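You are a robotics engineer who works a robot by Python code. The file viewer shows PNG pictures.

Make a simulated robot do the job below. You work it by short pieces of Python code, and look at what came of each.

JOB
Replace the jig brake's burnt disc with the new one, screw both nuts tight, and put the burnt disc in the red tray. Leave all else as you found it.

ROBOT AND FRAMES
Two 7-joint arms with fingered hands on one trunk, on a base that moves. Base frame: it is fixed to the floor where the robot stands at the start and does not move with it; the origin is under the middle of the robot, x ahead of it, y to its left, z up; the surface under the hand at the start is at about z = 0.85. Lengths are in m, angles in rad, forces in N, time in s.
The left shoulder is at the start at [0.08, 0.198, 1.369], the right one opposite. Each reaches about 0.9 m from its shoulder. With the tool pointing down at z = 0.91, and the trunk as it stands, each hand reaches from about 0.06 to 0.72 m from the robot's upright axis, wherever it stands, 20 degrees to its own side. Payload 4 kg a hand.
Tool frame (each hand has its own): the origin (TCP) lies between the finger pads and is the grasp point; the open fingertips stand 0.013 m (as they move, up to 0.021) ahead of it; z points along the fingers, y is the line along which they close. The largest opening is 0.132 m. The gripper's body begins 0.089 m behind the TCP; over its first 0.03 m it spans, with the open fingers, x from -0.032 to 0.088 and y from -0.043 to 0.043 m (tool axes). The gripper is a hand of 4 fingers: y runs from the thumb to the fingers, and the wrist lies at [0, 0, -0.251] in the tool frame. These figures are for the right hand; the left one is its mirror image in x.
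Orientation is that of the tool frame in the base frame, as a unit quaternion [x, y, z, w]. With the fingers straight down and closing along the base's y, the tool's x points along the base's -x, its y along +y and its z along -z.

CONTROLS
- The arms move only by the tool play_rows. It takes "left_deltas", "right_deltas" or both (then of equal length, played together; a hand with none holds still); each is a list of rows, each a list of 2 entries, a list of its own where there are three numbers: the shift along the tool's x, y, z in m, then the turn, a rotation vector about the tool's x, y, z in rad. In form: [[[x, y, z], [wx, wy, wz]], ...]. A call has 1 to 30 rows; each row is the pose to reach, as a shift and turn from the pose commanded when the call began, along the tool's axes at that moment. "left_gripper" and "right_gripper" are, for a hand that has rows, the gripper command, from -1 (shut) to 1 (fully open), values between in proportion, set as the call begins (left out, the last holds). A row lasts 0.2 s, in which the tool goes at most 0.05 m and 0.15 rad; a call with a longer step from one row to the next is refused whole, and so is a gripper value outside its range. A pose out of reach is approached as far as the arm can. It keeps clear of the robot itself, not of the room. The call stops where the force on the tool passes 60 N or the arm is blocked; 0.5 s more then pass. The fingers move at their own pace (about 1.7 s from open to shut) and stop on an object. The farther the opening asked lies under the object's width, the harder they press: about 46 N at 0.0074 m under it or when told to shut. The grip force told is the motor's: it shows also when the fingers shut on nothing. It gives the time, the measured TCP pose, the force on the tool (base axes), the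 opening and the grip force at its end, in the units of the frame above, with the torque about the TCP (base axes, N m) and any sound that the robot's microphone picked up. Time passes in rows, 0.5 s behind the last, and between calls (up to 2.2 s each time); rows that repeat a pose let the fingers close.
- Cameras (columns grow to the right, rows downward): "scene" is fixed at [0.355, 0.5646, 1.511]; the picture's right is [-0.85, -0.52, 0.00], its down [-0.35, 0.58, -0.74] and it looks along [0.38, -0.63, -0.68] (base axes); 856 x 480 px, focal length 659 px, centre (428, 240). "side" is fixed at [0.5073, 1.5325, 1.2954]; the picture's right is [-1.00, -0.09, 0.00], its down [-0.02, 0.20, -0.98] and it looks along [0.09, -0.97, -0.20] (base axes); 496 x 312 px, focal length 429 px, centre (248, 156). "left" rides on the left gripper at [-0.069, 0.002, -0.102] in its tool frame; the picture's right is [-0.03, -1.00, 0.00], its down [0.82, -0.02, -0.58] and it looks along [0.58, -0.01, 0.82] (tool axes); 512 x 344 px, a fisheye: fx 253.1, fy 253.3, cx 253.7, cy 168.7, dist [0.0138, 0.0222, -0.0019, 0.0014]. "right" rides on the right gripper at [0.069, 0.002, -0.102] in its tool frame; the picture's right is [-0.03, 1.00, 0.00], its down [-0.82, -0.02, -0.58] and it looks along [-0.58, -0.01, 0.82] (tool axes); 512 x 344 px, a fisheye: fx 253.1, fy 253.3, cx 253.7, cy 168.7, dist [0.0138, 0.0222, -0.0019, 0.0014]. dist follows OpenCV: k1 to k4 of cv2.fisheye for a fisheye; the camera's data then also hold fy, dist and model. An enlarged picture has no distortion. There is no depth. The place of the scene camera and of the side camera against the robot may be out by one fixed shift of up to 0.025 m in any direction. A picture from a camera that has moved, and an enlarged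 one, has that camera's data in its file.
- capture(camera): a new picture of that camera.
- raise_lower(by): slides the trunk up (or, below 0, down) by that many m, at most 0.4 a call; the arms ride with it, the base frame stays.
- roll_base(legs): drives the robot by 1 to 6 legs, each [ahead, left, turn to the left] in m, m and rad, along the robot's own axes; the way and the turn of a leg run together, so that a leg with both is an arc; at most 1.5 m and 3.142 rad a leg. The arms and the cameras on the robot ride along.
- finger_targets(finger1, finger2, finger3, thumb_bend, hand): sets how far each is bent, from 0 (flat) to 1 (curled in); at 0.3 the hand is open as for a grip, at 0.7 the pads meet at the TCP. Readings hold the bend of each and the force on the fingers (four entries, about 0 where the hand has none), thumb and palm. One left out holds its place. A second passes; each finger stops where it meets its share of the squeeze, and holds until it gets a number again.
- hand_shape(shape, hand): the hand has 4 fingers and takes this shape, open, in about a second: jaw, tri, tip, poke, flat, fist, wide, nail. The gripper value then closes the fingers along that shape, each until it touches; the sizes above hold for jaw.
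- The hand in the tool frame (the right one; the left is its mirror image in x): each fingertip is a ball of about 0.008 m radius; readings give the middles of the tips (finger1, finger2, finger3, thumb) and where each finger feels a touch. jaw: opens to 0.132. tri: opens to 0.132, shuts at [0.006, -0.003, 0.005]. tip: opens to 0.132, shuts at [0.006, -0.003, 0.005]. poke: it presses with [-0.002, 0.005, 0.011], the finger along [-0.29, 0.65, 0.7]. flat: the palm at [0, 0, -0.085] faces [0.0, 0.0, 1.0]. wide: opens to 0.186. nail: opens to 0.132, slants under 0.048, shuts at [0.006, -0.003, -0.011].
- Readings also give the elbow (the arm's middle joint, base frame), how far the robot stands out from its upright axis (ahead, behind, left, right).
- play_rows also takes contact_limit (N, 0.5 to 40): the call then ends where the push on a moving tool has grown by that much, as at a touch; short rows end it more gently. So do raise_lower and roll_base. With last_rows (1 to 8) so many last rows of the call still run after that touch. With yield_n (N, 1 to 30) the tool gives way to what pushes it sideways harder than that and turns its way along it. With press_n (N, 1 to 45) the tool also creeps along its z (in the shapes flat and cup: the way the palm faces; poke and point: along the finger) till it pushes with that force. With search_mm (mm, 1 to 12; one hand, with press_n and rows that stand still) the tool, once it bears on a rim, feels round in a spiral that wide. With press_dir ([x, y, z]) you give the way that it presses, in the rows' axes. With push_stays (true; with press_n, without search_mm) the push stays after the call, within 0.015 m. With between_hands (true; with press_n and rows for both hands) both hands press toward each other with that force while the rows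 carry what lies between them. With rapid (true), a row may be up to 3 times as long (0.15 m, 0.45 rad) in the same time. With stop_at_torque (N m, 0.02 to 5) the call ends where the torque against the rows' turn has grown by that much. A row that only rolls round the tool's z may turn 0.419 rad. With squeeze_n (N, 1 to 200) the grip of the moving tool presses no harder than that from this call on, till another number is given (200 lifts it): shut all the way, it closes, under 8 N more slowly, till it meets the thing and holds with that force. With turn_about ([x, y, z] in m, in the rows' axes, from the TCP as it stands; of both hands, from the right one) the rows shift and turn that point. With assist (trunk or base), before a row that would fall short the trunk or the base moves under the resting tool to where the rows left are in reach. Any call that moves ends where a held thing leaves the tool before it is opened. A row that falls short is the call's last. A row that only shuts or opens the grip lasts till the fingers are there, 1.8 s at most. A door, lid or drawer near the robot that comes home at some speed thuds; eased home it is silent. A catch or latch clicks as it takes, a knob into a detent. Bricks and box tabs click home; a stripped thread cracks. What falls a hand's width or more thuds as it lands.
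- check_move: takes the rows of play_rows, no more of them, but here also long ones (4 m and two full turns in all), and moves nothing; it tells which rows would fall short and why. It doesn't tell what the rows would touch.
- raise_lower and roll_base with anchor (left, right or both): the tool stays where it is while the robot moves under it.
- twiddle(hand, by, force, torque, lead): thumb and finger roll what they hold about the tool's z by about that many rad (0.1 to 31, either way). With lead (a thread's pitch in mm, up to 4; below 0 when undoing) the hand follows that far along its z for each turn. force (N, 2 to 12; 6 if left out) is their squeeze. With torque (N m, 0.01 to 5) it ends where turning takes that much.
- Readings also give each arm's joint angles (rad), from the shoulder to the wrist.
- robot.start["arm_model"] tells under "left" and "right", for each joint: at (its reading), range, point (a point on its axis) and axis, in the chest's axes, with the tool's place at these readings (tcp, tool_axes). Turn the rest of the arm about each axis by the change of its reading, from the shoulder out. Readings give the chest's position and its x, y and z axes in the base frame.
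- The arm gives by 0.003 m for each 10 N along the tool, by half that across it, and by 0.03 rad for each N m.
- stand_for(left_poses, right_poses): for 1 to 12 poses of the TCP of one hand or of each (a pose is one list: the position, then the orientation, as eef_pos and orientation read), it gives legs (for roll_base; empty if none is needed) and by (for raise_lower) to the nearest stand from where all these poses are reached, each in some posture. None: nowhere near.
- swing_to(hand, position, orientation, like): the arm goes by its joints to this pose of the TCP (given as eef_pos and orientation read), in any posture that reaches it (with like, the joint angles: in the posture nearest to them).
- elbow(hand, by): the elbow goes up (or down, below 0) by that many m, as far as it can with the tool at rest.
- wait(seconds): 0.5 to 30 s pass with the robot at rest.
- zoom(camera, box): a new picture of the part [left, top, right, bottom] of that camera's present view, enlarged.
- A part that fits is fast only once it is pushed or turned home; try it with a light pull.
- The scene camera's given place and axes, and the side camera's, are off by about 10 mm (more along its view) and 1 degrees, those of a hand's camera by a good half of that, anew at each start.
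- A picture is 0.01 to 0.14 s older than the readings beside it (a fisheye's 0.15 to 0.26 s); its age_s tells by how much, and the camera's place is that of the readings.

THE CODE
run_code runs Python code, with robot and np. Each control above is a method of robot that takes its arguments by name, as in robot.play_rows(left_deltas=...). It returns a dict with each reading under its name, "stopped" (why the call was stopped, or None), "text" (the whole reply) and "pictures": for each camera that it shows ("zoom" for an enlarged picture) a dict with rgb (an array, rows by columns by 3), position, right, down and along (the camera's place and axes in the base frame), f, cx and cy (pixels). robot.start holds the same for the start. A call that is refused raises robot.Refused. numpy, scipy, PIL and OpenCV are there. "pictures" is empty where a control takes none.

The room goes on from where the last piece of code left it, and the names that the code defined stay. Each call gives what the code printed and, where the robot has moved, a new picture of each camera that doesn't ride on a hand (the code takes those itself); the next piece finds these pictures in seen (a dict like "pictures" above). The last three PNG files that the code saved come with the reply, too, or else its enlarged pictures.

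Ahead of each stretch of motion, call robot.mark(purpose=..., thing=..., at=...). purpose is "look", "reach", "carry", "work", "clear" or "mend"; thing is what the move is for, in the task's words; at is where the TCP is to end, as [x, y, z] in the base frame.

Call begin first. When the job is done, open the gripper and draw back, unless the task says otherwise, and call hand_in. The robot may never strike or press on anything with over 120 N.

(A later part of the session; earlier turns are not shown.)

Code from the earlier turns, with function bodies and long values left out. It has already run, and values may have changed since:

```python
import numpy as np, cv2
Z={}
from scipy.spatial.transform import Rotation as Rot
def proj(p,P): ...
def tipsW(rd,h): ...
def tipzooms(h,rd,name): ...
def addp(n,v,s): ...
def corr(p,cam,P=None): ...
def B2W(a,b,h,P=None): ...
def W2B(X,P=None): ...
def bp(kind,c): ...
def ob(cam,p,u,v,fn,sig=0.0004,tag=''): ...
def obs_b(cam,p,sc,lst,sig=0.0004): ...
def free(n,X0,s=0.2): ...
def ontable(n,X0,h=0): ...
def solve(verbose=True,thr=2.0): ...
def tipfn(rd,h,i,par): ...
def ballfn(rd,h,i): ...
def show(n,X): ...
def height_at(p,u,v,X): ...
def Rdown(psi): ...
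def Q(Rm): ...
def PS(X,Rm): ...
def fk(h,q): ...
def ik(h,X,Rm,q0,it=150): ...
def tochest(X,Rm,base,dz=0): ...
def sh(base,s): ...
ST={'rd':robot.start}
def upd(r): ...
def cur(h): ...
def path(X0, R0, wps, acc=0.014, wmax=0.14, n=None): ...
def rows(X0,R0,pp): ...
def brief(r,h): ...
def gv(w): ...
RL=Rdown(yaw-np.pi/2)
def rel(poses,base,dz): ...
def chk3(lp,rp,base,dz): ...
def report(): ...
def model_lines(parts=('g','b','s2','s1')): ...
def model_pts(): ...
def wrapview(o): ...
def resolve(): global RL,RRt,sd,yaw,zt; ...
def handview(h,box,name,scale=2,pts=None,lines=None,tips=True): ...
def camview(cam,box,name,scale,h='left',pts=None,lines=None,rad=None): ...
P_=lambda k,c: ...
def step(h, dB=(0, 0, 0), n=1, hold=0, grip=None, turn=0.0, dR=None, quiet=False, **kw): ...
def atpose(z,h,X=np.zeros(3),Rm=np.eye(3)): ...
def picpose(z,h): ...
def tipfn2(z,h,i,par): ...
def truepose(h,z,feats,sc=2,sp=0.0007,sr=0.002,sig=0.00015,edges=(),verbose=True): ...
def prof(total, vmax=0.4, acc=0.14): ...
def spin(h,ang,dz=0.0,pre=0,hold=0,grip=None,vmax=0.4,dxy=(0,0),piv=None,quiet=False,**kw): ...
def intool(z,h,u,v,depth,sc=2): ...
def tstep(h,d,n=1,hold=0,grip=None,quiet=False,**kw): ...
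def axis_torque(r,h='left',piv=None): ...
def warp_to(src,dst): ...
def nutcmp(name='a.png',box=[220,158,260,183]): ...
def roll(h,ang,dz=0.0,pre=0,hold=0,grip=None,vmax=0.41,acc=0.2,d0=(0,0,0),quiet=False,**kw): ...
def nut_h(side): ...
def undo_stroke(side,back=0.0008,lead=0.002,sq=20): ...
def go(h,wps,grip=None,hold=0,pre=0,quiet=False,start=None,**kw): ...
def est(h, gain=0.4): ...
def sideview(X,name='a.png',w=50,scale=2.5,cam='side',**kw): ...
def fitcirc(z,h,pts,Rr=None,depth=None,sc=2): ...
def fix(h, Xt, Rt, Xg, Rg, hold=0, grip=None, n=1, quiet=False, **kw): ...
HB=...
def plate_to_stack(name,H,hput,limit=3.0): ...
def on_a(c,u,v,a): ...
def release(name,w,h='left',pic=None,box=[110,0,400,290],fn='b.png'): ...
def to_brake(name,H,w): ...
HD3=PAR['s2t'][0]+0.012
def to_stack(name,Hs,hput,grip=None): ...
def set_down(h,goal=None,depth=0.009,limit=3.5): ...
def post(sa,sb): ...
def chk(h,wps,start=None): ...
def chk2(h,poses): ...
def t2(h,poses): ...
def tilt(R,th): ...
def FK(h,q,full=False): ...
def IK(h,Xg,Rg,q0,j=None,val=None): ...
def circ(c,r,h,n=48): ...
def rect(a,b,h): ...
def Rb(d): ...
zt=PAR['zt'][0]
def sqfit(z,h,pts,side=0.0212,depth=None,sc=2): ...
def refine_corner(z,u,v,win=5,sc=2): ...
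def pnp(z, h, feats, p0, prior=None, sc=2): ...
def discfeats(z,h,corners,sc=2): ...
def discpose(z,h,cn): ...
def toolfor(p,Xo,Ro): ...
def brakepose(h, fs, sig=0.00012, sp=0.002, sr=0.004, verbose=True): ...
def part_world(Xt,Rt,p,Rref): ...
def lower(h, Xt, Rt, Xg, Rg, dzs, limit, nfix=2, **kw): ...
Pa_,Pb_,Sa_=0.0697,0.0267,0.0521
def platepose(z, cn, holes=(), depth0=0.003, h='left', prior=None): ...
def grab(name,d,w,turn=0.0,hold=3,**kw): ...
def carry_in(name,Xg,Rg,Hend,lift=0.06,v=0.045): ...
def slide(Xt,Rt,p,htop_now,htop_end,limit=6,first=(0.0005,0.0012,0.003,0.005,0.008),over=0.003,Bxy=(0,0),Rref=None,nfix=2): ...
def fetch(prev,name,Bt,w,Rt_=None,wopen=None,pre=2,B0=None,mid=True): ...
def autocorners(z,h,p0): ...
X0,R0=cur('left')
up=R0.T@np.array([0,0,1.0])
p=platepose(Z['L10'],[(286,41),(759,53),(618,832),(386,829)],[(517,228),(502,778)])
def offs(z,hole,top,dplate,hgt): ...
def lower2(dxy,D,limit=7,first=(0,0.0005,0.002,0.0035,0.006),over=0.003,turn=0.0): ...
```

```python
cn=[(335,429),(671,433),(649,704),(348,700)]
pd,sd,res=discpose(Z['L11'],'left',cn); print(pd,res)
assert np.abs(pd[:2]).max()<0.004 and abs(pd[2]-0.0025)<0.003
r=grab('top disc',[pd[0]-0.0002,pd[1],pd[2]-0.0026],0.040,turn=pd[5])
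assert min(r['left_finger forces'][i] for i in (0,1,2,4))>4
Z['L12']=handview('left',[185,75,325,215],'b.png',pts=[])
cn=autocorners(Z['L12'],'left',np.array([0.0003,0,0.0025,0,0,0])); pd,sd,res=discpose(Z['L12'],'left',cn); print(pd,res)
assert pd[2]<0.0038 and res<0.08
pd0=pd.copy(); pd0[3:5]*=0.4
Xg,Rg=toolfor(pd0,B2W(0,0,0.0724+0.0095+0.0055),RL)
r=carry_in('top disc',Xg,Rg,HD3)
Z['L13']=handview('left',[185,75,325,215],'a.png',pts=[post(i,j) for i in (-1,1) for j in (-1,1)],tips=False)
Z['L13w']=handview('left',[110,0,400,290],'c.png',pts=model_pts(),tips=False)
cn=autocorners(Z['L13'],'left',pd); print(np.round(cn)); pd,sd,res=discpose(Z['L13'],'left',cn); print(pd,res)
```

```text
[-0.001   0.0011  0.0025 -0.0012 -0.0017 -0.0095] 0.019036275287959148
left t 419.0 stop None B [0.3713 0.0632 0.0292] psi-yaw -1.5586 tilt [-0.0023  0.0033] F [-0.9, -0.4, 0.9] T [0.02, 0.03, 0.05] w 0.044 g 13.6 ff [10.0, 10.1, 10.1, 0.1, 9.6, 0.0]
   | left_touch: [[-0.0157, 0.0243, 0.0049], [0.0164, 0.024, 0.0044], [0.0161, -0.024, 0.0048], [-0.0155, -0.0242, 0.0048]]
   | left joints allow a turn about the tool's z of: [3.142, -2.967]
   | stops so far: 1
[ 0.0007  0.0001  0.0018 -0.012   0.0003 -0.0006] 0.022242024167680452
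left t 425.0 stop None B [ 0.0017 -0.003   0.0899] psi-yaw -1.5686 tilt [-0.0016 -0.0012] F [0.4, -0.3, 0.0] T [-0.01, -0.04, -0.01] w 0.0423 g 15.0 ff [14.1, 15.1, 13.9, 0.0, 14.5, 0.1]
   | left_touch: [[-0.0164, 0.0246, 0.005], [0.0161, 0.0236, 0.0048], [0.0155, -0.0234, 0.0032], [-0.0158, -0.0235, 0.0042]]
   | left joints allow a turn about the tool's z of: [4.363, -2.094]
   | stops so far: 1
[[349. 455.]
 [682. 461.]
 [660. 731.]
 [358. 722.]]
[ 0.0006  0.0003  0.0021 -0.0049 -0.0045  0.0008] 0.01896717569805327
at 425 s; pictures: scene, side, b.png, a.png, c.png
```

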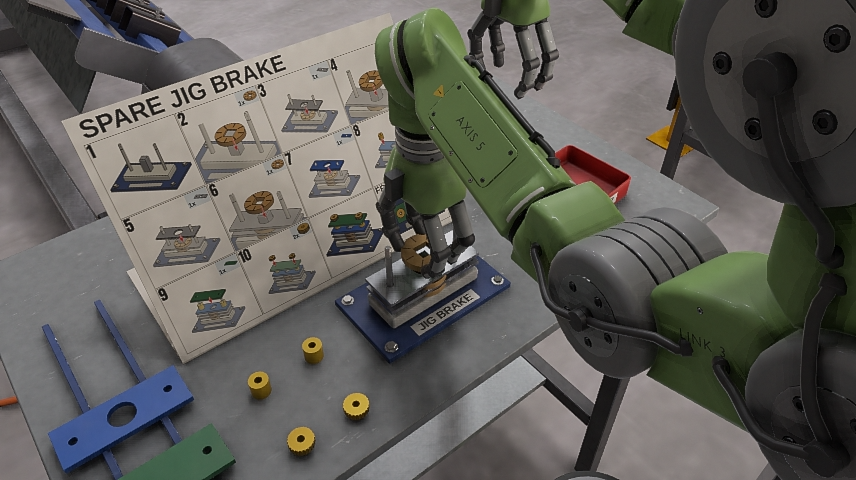

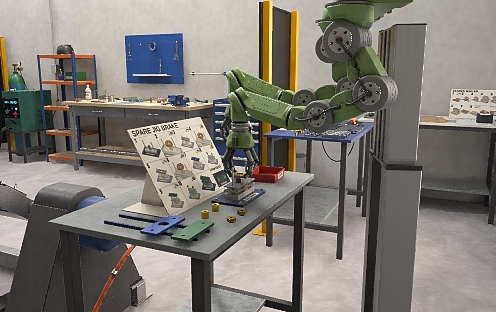

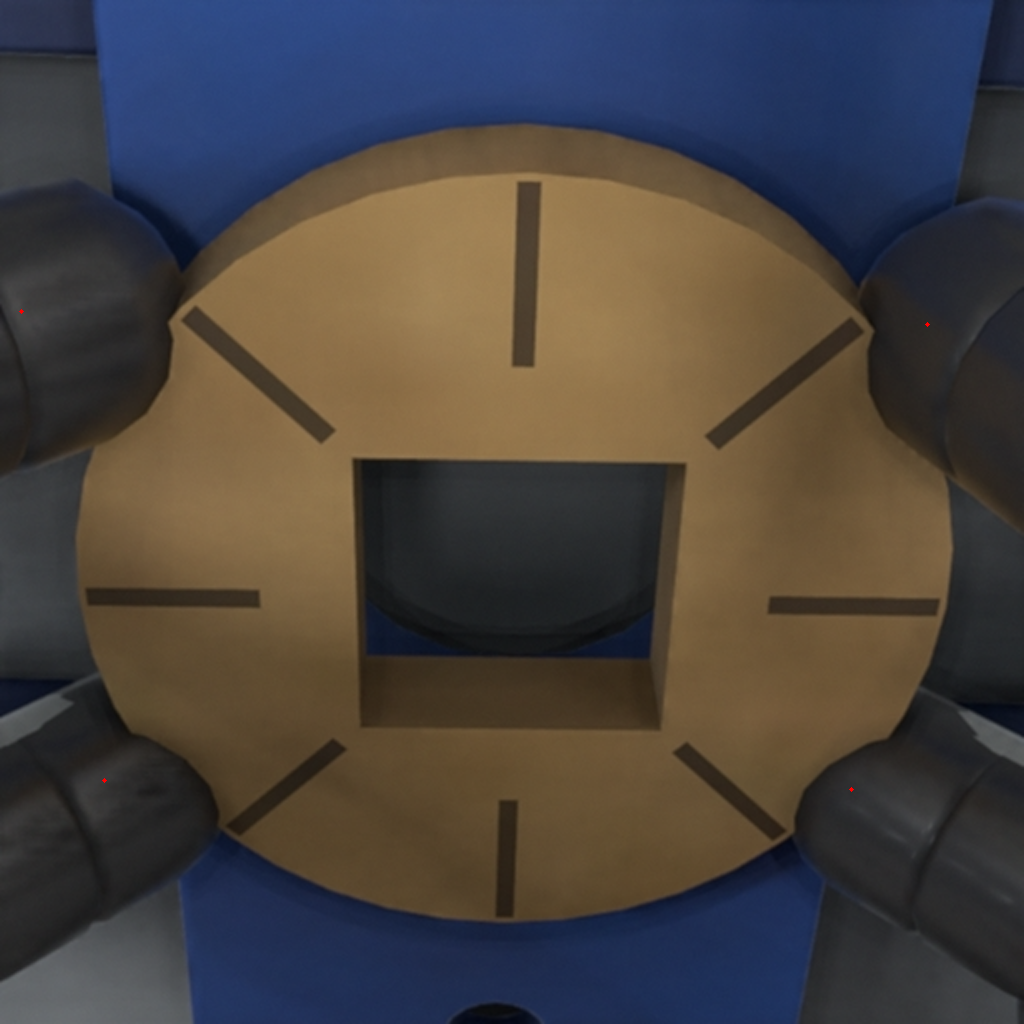

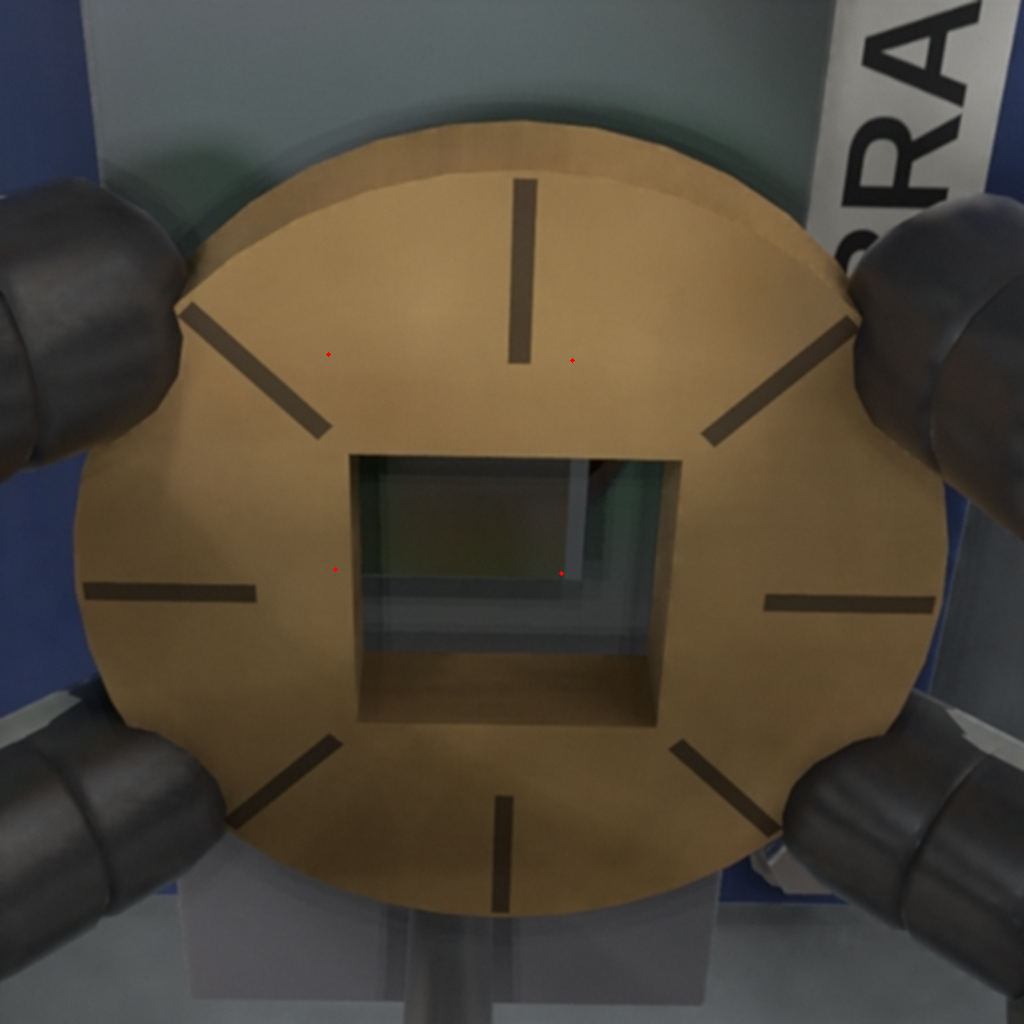

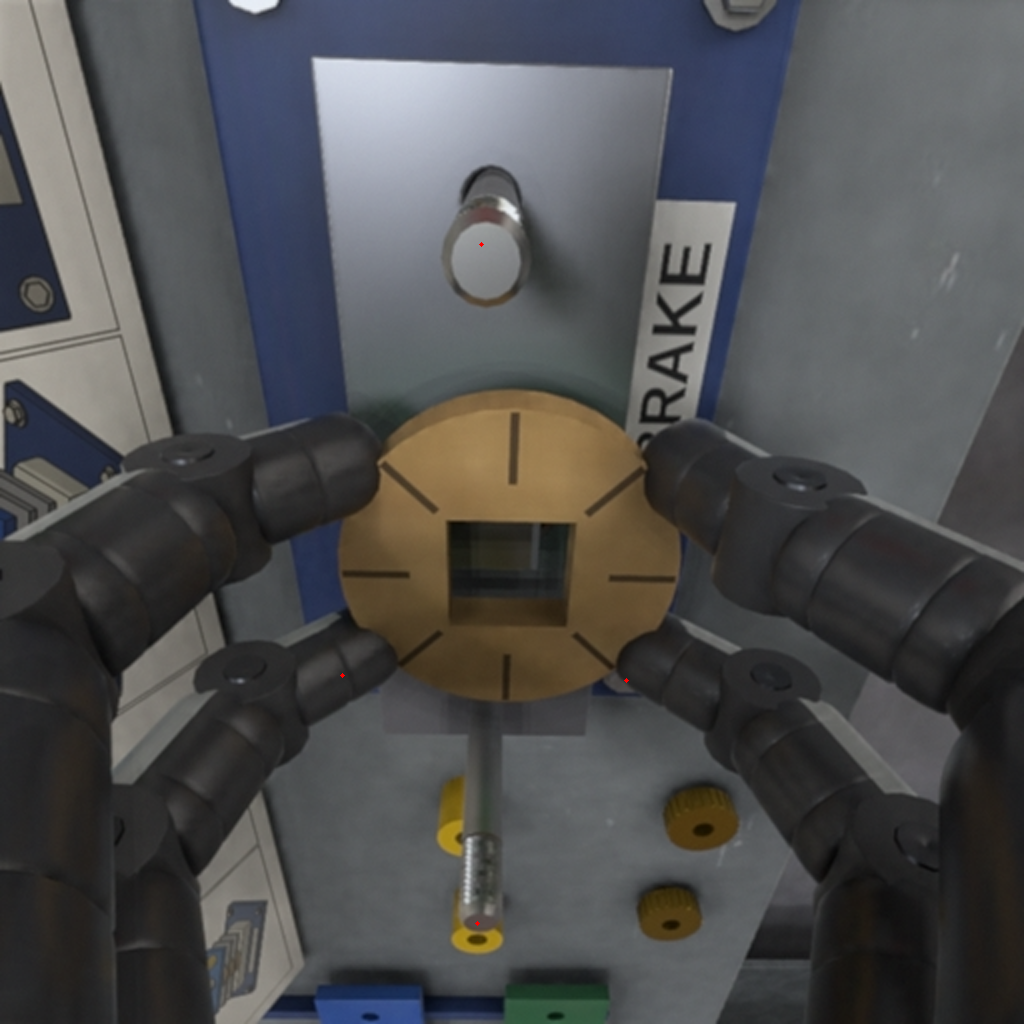

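```python
w=Z['L13w']; n=Z['L13']
Xt,Rt=brakepose('left',[(w,P_('stud','R'),486,260),(w,P_('stud','L'),481,922),(n,post(1,-1),565,579)],sp=0.001,sr=0.003)
Xo,Ro=part_world(Xt,Rt,pd,RL); ht=W2B(Xo)[2]
assert np.abs(W2B(Xo)[:2]).max()<0.004 and ht>0.085
r=slide(Xt,Rt,pd,ht,0.0665,first=(0.0008,0.002,0.0035,0.005,0.0065,0.008,0.010),over=0.0015,limit=7)
Z['L14']=handview('left',[110,0,400,290],'a.png',pts=model_pts(),tips=False)
z2=sideview(B2W(0,0,0.07),'c.png',w=46,scale=2.2,lines=[circ((0,0),0.029,0.0665)])
```

```text
corr [-1.7074 -0.9141 -0.0495  2.1501  1.5504 -1.9351] res mm [0.06 0.07 0.1 ]
part B [ 0.0009 -0.004   0.0877] rot err (tool axes) [-0.0016 -0.0046  0.0006]
left t 428.2 stop stopped in row 12 (left hand): the force on the tool changed by as much as was asked; the commanded pose now lies on the row's line, as far along as the tool got B [-0.0018  0.0009  0.0708] psi-yaw -1.5686 tilt [ 0.0028 -0.0005] F [1.0, 0.2, 0.0] T [-0.02, -0.02, 0.0] w 0.0424 g 16.5 ff [15.9, 17.1, 16.2, 0.0, 16.0, 0.0]
   | left_touch: [[-0.0164, 0.0241, 0.0045], [0.0165, 0.0233, 0.0033], [0.0163, -0.0233, 0.0038], [-0.0162, -0.0239, 0.0046]]
   | left joints allow a turn about the tool's z of: [4.363, -2.094]
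   | stops so far: 1
   | stopped in row 12 (left hand): the force on the tool changed by as much as was asked; the commanded pose now lies on the row's line, as far along as the tool got
at 428 s; pictures: scene, side, a.png, c.png
```

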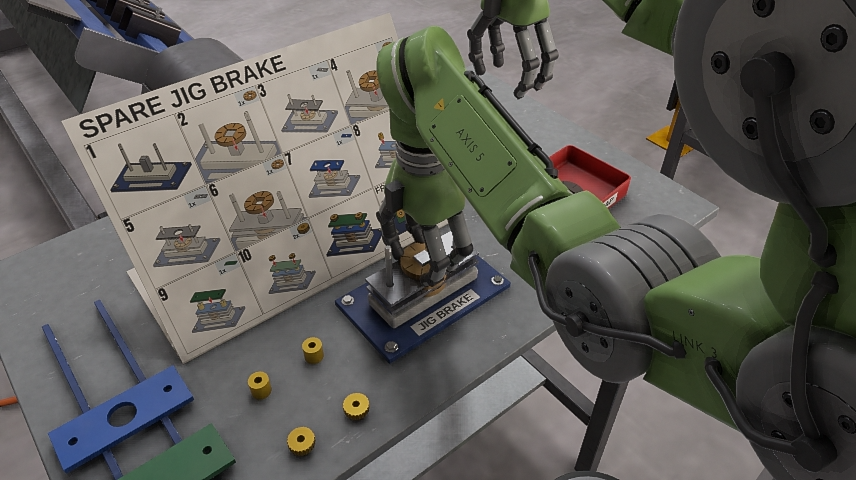

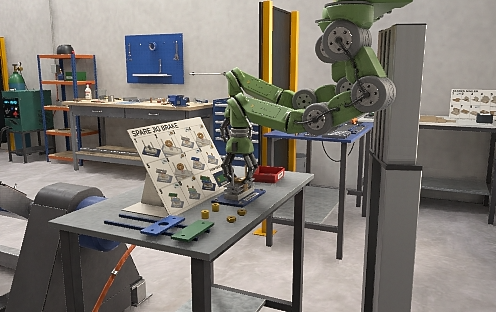

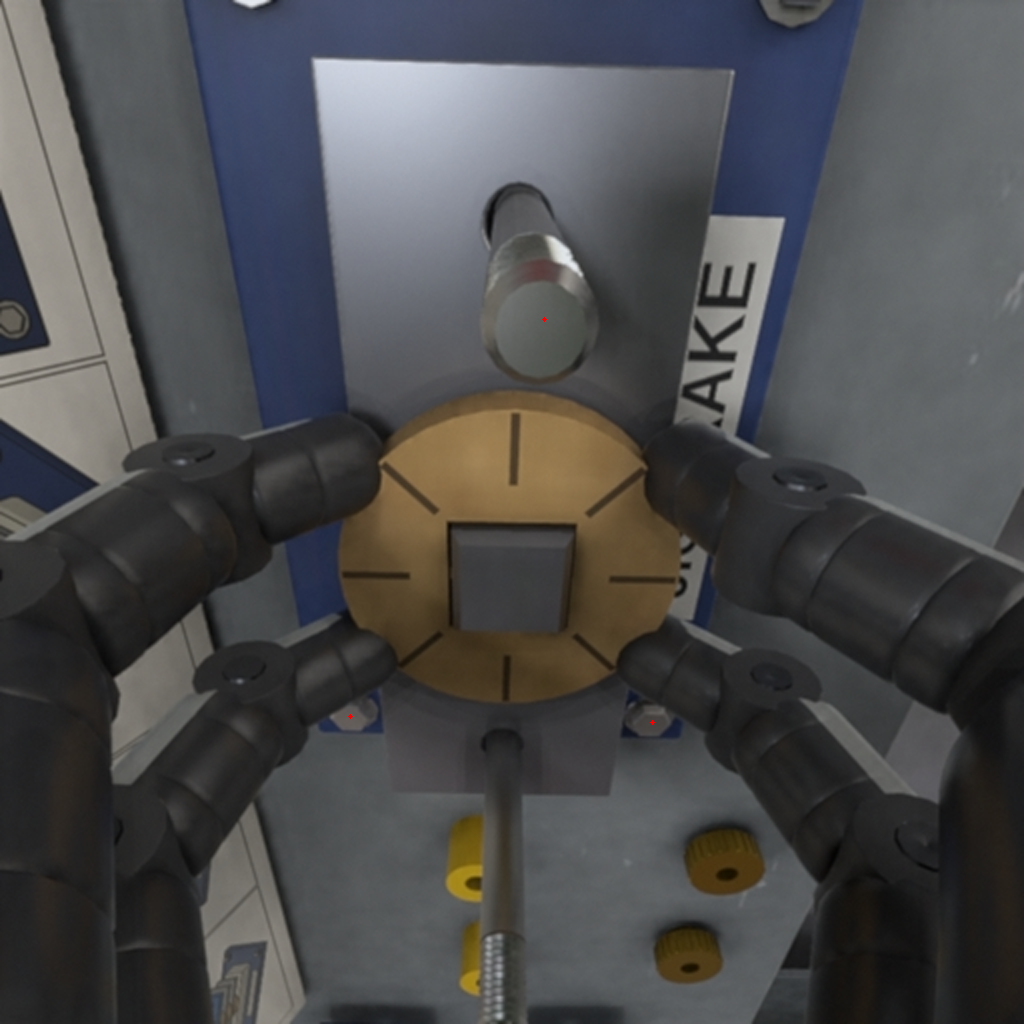

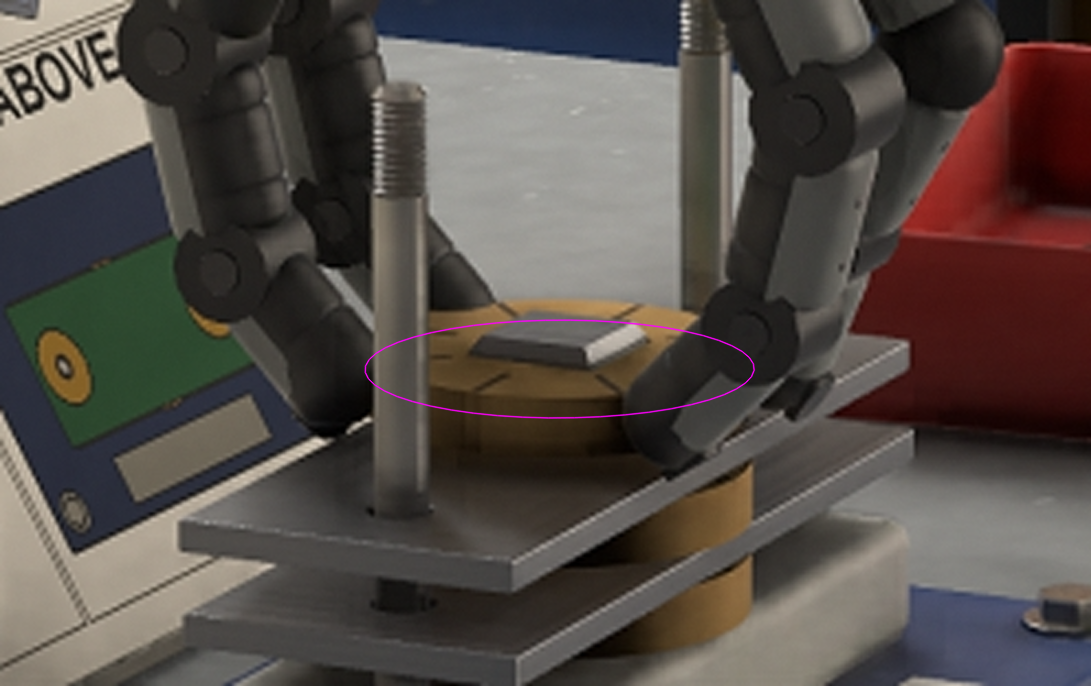

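```python
r=fetch('top disc','blue plate',(0.371,0.061,0.0215),0.067)
Z['L15']=handview('left',[110,0,400,290],'a.png',pts=[])
z2=sideview(B2W(0,0,0.07),'c.png',w=46,scale=2.2,lines=[circ((0,0),0.029,0.0665)])
```

```text
left t 434.9 stop None B [0.3711 0.0628 0.0209] psi-yaw -1.5686 tilt [ 0.0012 -0.0016] F [-0.3, -0.4, 0.1] T [0.02, -0.02, 0.0] w 0.0662 g 0.1 ff [0.0, 0.1, 0.0, 0.0, 0.1, 0.0]
   | left joints allow a turn about the tool's z of: [2.967, -3.142]
   | stops so far: 1
at 435 s; pictures: scene, side, a.png, c.png
```

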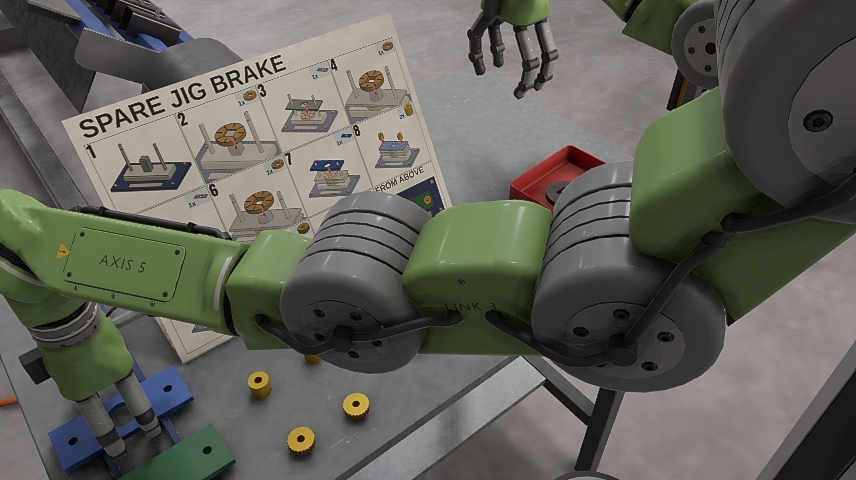

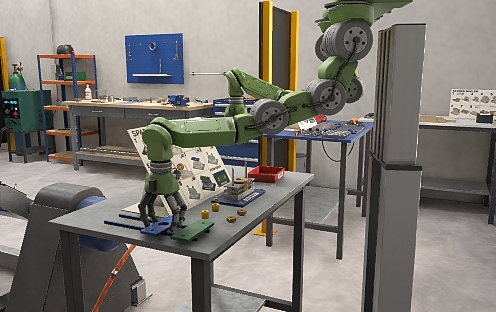

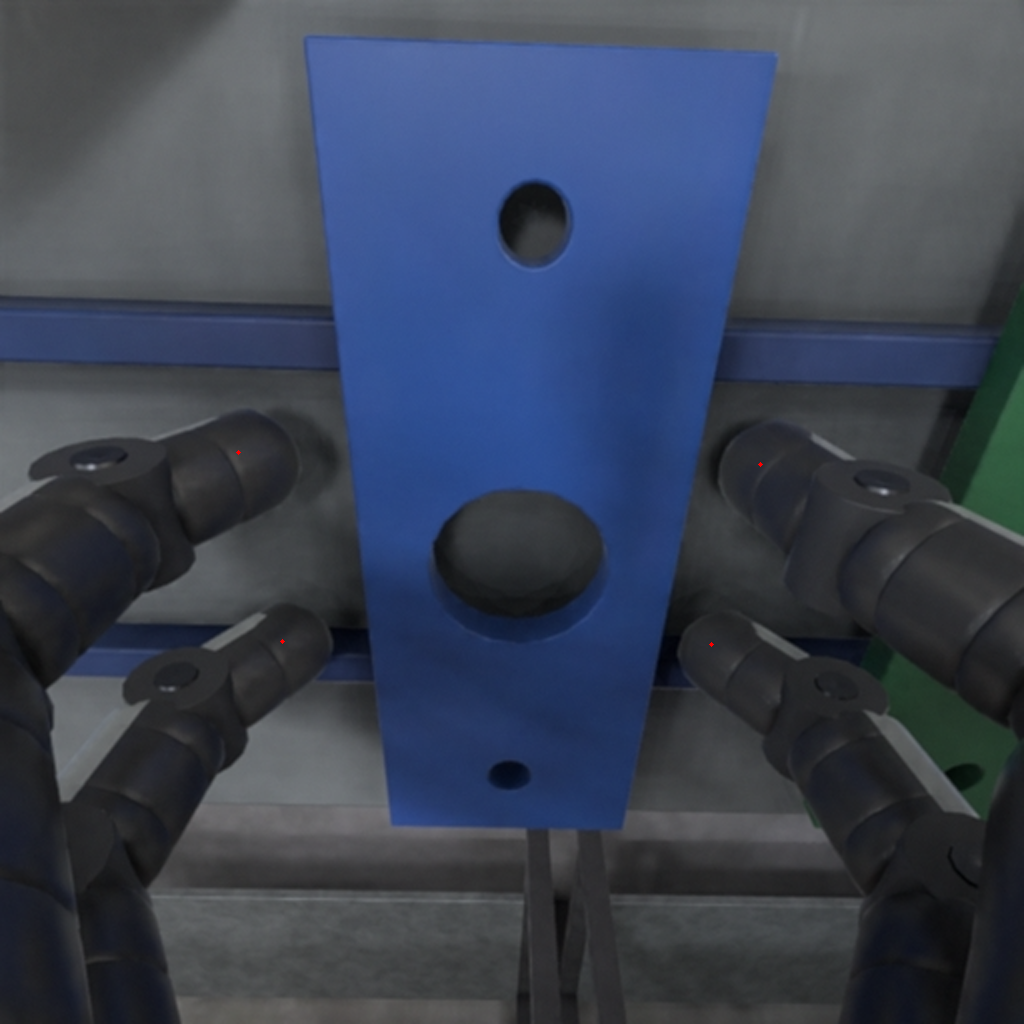

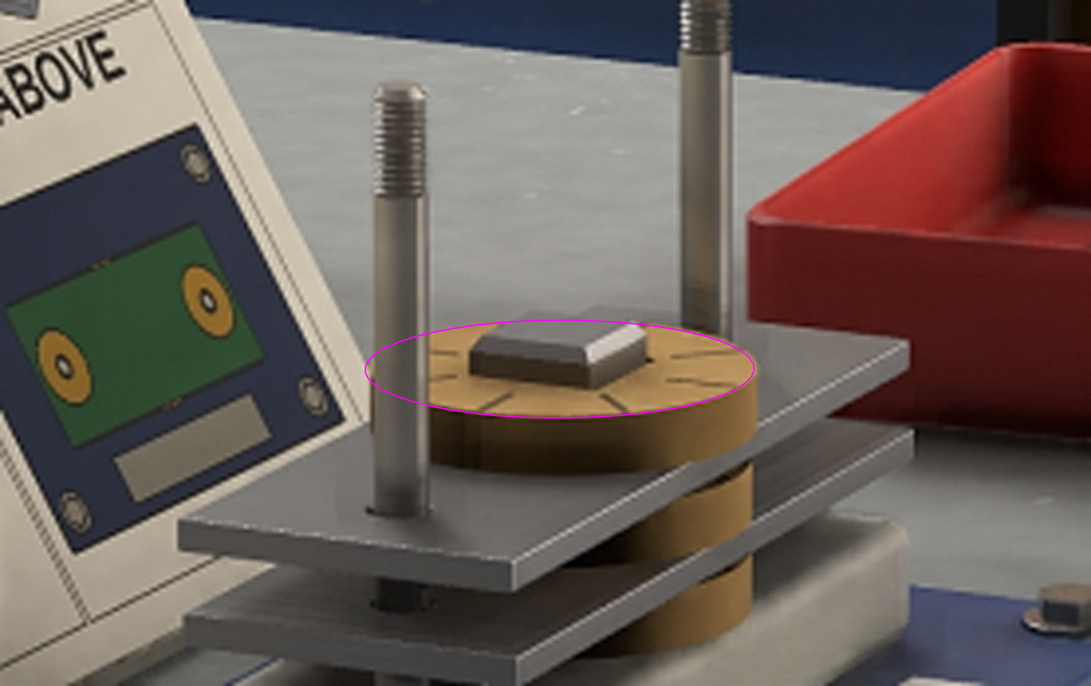

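```python
def avgpose(h='left'):
    z=robot.zoom(camera=h,box=[200,120,300,220])['pictures']['zoom']; Xa,Ra=picpose(z,h); Xb,Rb_=cur(h)
    return (Xa+Xb)/2,Rot.from_matrix(np.array([Ra,Rb_])).mean().as_matrix()
def carry_in(name,Xg,Rg,Hend,lift=0.06,v=0.045,Bend=None):
    X0,R0=avgpose(); Xu=Xg.copy(); Xu[2]=zt+0.157; B0=W2B(X0); Bg=W2B(Xg)
    robot.mark(purpose='carry',thing=name,at=list(map(float,B2W(Bg[0],Bg[1],Hend))))
    Bm=B2W(min(0.22,B0[0]-0.03),0.6*Bg[1]+0.3*B0[1],0.16)
    return go('left',[(X0+[0,0,lift],R0,0.016,0.03),(Bm,Rg,v,0.05),(Xu,Rg,0.035,0.018),(Xg,Rg,0.014,0)],hold=3,start=(X0,R0))
p=platepose(Z['L15'],[(305,36),(777,54),(623,830),(392,825)],[(535,223),(509,775)])
assert np.abs(p[:2]).max()<0.005 and abs(p[2]-0.0028)<0.003
r=grab('blue plate',[p[0],p[1],p[2]-0.0016],0.047,turn=p[5])
assert min(r['left_finger forces'][i] for i in (0,1,2,4))>5
r=carry_in('blue plate',B2W(0.0005,0,0.1335),RL,HB)
Z['L16']=handview('left',[110,0,400,290],'a.png',pts=model_pts(),tips=False)
Z['L16n']=handview('left',[232,12,282,62],'b.png',pts=[],tips=False)
Z['L16s']=sideview(B2W(0.03,0,0.122),'c.png',w=34,scale=2.2)
```

```text
part in tool [ 0.0001 -0.0013  0.0033  0.0098  0.0049  0.0014] res mm 0.14
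left t 436.2 stop None B [0.371  0.0605 0.0191] psi-yaw -1.5686 tilt [ 0.0023 -0.0033] F [1.6, 0.7, -0.6] T [0.0, -0.05, -0.08] w 0.0486 g 18.7 ff [25.0, 23.5, 22.8, 0.1, 25.0, 0.0]
   | left_touch: [[-0.0183, 0.0266, 0.0051], [0.0187, 0.0276, 0.0053], [0.0182, -0.0265, 0.0041], [-0.0194, -0.0268, 0.0046]]
   | left joints allow a turn about the tool's z of: [2.967, -3.142]
   | stops so far: 1
left t 441.4 stop None B [ 0.0001 -0.0001  0.1337] psi-yaw -1.5703 tilt [-0.0023  0.0033] F [0.0, -0.1, -4.7] T [0.0, 0.02, 0.02] w 0.0493 g 14.8 ff [12.1, 12.1, 12.2, 0.0, 12.2, 0.0]
   | left_touch: [[-0.0177, 0.0271, 0.0054], [0.018, 0.0277, 0.0058], [0.018, -0.0264, 0.005], [-0.0186, -0.0267, 0.0049]]
   | left joints allow a turn about the tool's z of: [4.363, -1.92]
   | stops so far: 1
at 441 s; pictures: scene, side, a.png, b.png, c.png
```

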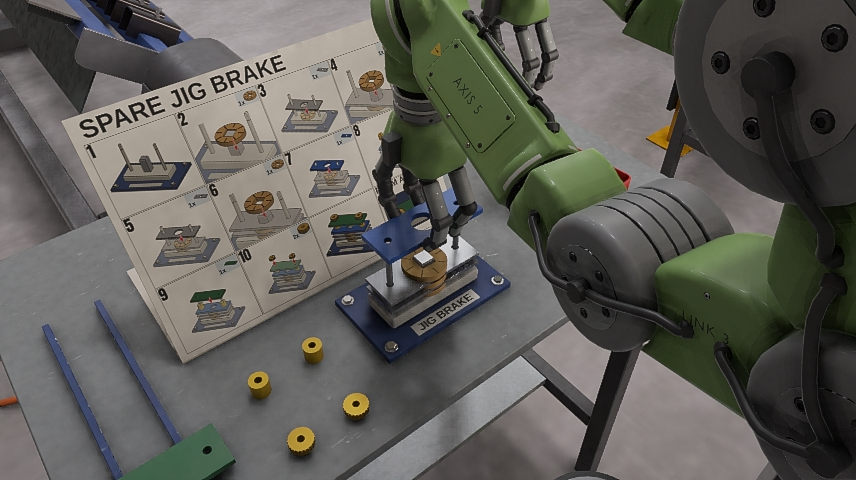

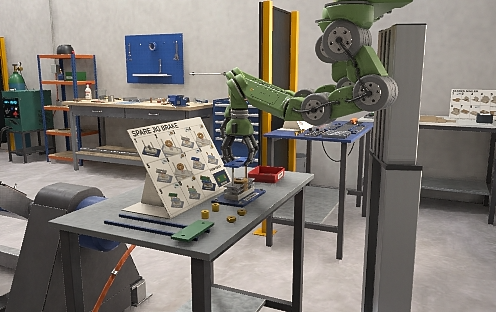

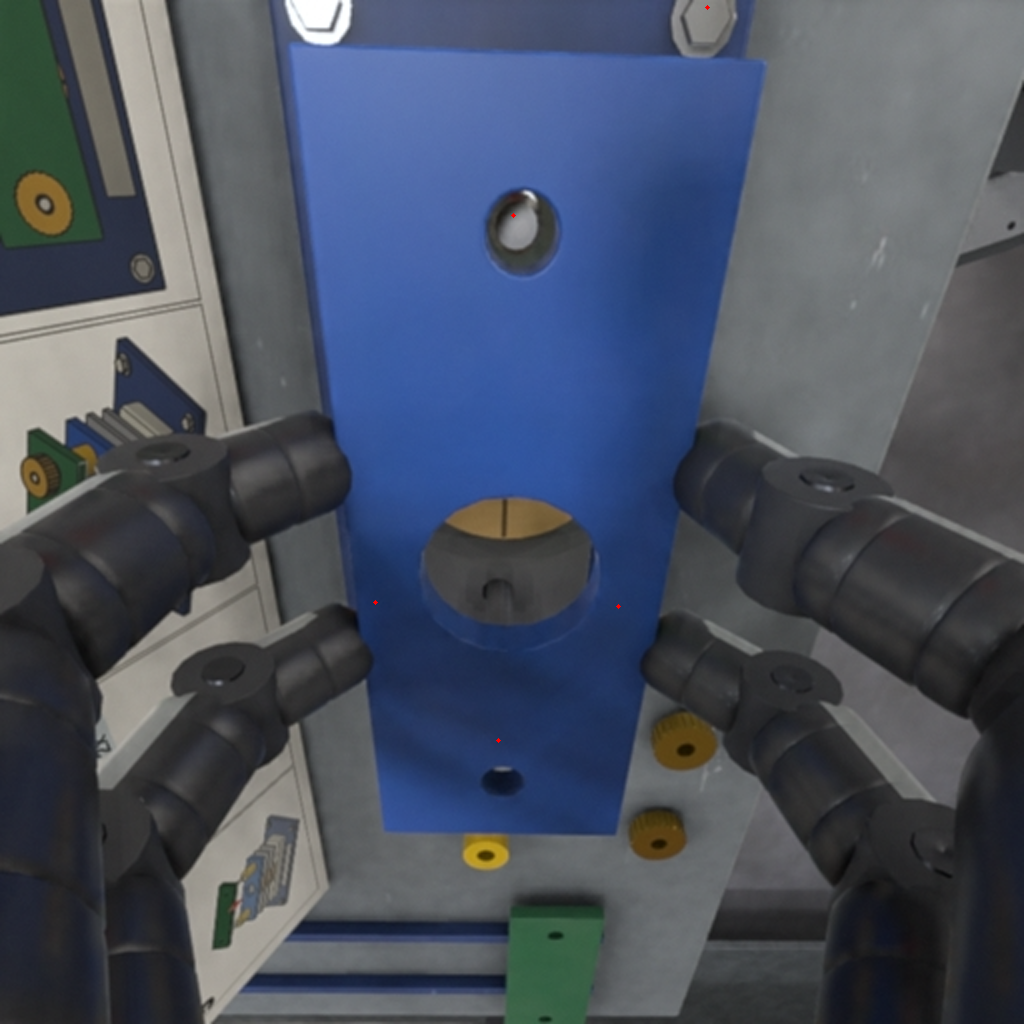

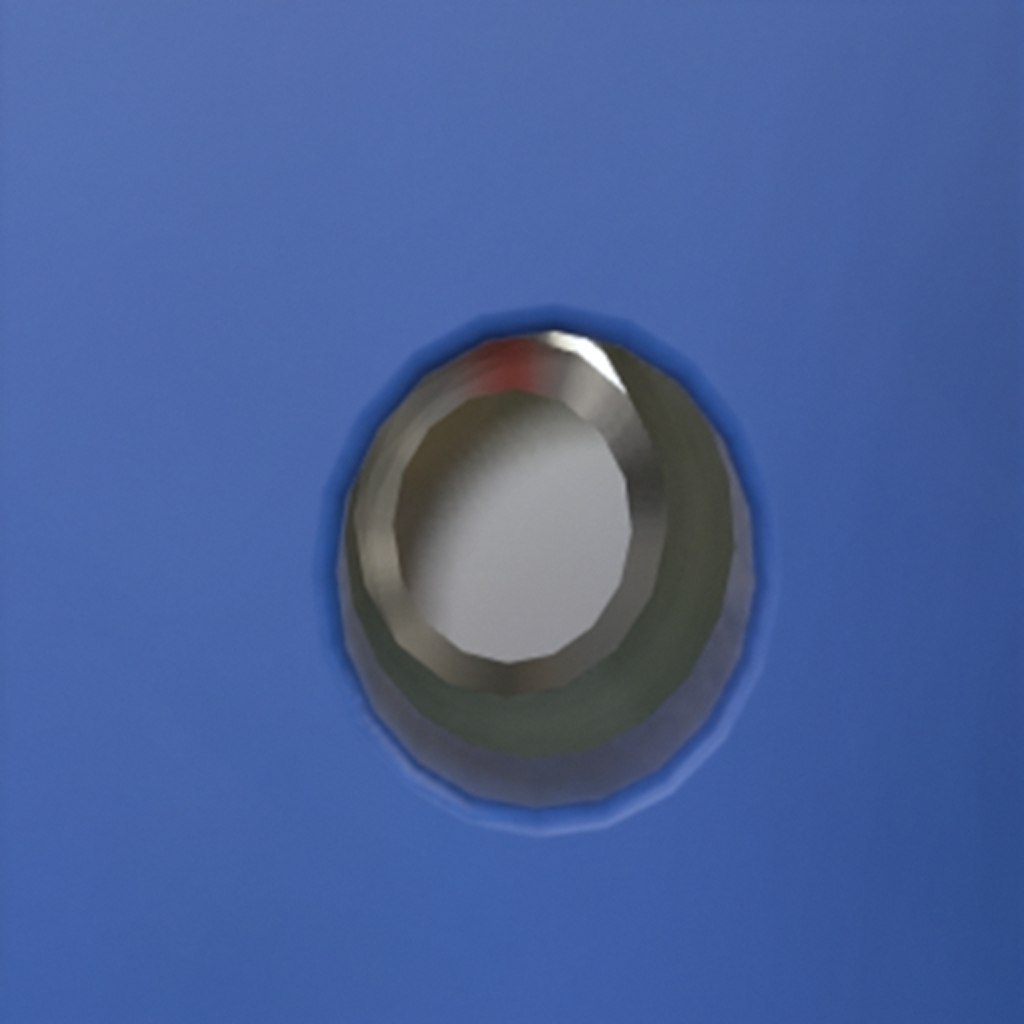

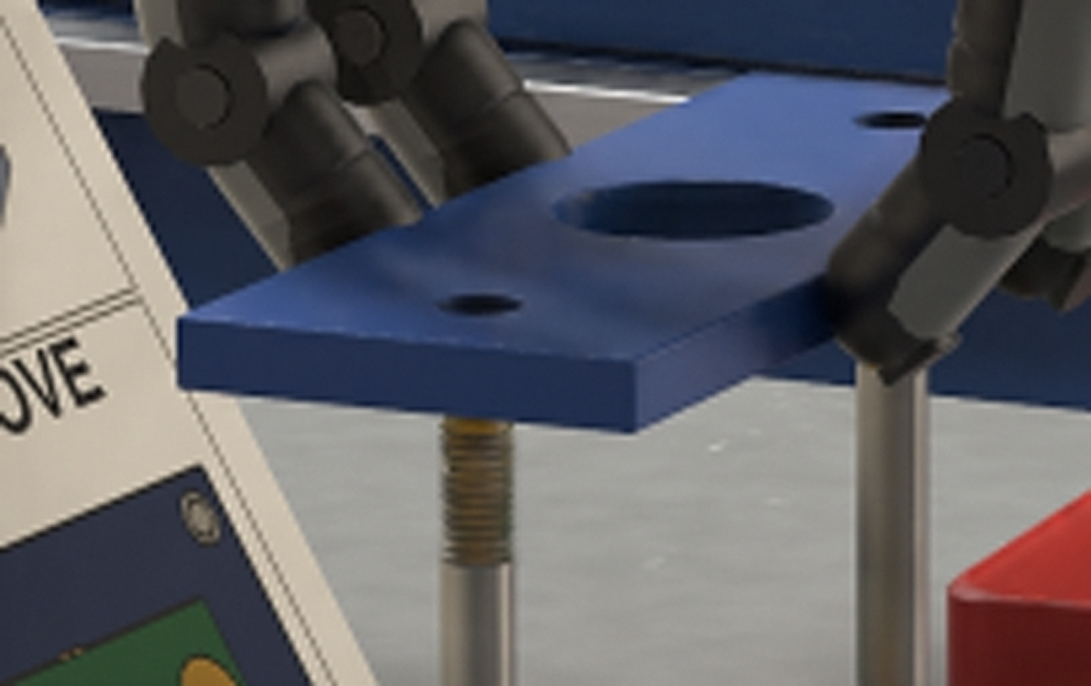

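```python
w=Z['L16']
p=platepose(w,[(290,43),(766,61),(617,835),(385,831)],[(523,232),(502,781)])
Xt,Rt=brakepose('left',[(Z['L16n'],P_('stud','R'),511,527),(w,P_('bolt','NR'),705,17),(w,P_('bolt','FR'),316,4),(w,B2W(Sa_,0,0.0571),499,592)],sp=0.001,sr=0.002)
Xo,Ro=part_world(Xt,Rt,p,RL); ht=W2B(Xo)[2]
H=intool(Z['L16n'],'left',546,571,p[2]+0.0521*p[4]); print('near hole',W2B(Xt+Rt@H),'from fit',W2B(Xo+Ro@[-Sa_,0,0]),'far',W2B(Xo+Ro@[Sa_,0,0]))
c=corr(Z['L16s'],'side'); print('side px: far hole',proj(c,Xo+Ro@[Sa_,0,0])*2.2,'stud',proj(c,B2W(Sa_,0,0.11))*2.2,'near hole',proj(c,Xo+Ro@[-Sa_,0,0])*2.2,'stud',proj(c,B2W(-Sa_,0,0.1))*2.2)
```

```text
part in tool [0.0009 0.0001 0.0021 0.0052 0.0017 0.0014] res mm 0.16
corr [-1.2559 -1.2606  1.1137 -4.9928  2.199   0.5386] res mm [0.11 0.22 0.26 0.18]
part B [-0.0006 -0.0007  0.1326] rot err (tool axes) [ 0.0089 -0.0014  0.0003]
near hole [-0.0526 -0.0006  0.1327] from fit [-0.0527 -0.0007  0.1327] far [ 0.0515 -0.0007  0.1326]
side px: far hole [[485.8351 299.5265]] stud [[478.6343 508.1986]] near hole [[901.1053 116.7663]] stud [[892.9003 401.2385]]
at 441 s; pictures: none, as the robot has not moved
```

```python
X0,R0=cur('left'); D=0.1325-0.074
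Xg=X0+B2W(0.0003,0.0003,0)-B2W(0,0,0); Rg=R0@Rot.from_rotvec([-0.004,0,0]).as_matrix()
dzs=[0.001,0.003,0.005,0.007,0.011,0.016,0.020,0.023,0.027]+list(np.linspace(0.027,D-0.004,7)[1:])+list(np.arange(D-0.002,D+0.0041,0.0015))
r=lower('left',X0,R0,Xg,Rg,dzs,8,nfix=1)
z2=sideview(B2W(0,0,0.085),'c.png',w=56,scale=2.2,lines=model_lines(('b',))[:1])
```

```text
left t 443.1 stop stopped in row 6 (left hand): the force on the tool changed by as much as was asked; the commanded pose now lies on the row's line, as far along as the tool got B [0.0023 0.0026 0.1306] psi-yaw -1.5703 tilt [-0.0012  0.0016] F [0.9, -0.3, -2.6] T [-0.01, -0.02, 0.0] w 0.0494 g 14.2 ff [12.4, 12.8, 12.6, 0.1, 12.5, 0.0]
   | left_touch: [[-0.0171, 0.0271, 0.0049], [0.0182, 0.0276, 0.0056], [0.0183, -0.0274, 0.0053], [-0.0185, -0.0273, 0.0044]]
   | left joints allow a turn about the tool's z of: [4.363, -1.92]
   | stops so far: 1
   | stopped in row 6 (left hand): the force on the tool changed by as much as was asked; the commanded pose now lies on the row's line, as far along as the tool got
at 443 s; pictures: scene, side, c.png
```

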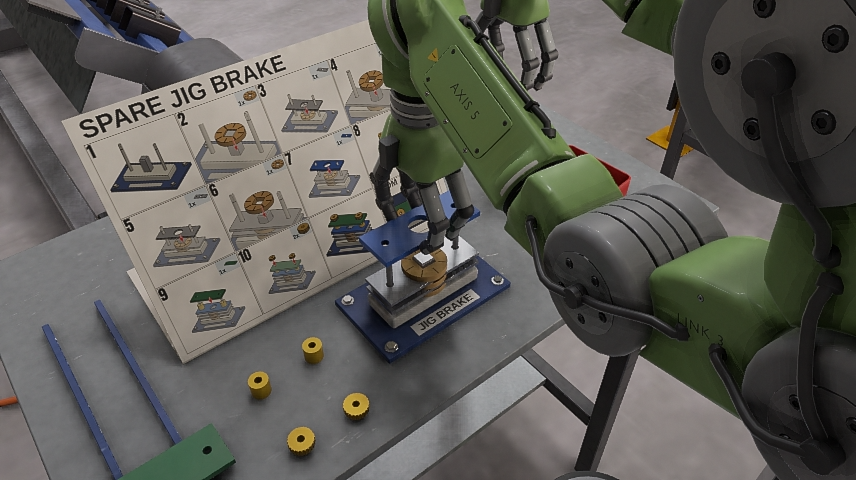

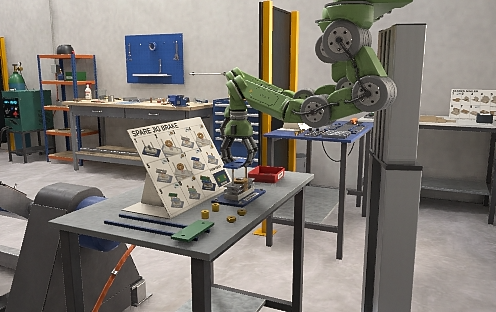

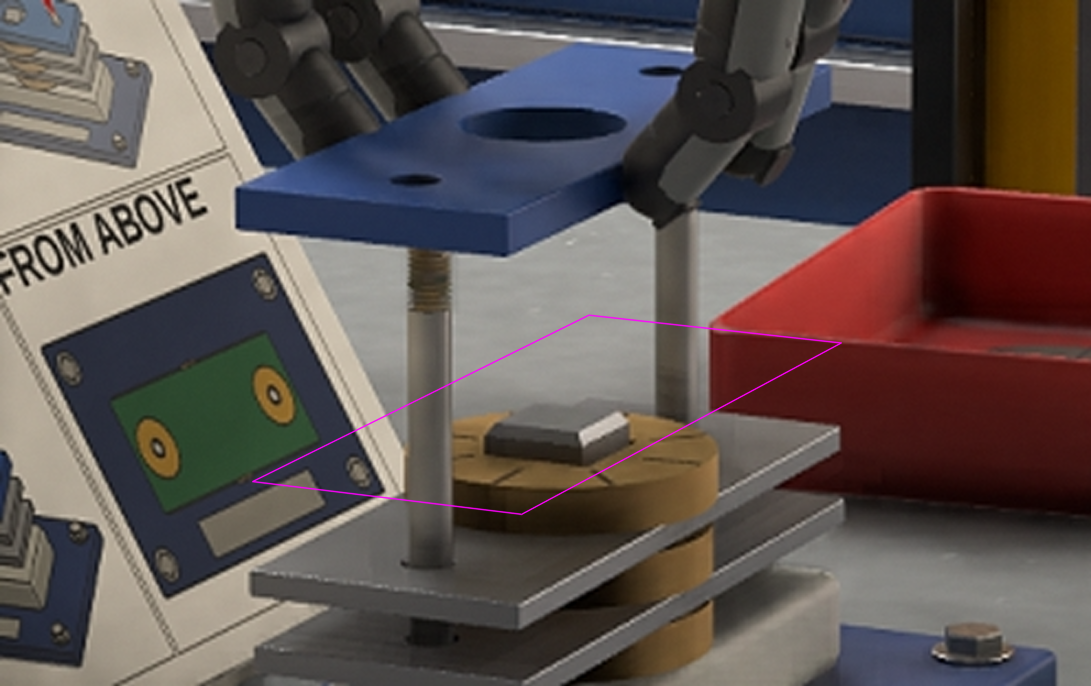

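```python
Z['L17']=handview('left',[110,0,400,290],'a.png',pts=model_pts(),tips=False)
Z['L17n']=handview('left',[232,12,282,62],'b.png',pts=[],tips=False)
Z['L17s']=sideview(B2W(0.03,0,0.122),'c.png',w=34,scale=2.2)
print(ST['rd']['left_joint angles'],ST['rd']['chest position'])
```

```text
[-0.504, -0.543, 1.562, 0.859, 0.908, -2.396, 1.07] [0.2589, 0.0547, 1.3765]
at 443 s; pictures: a.png, b.png, c.png
```

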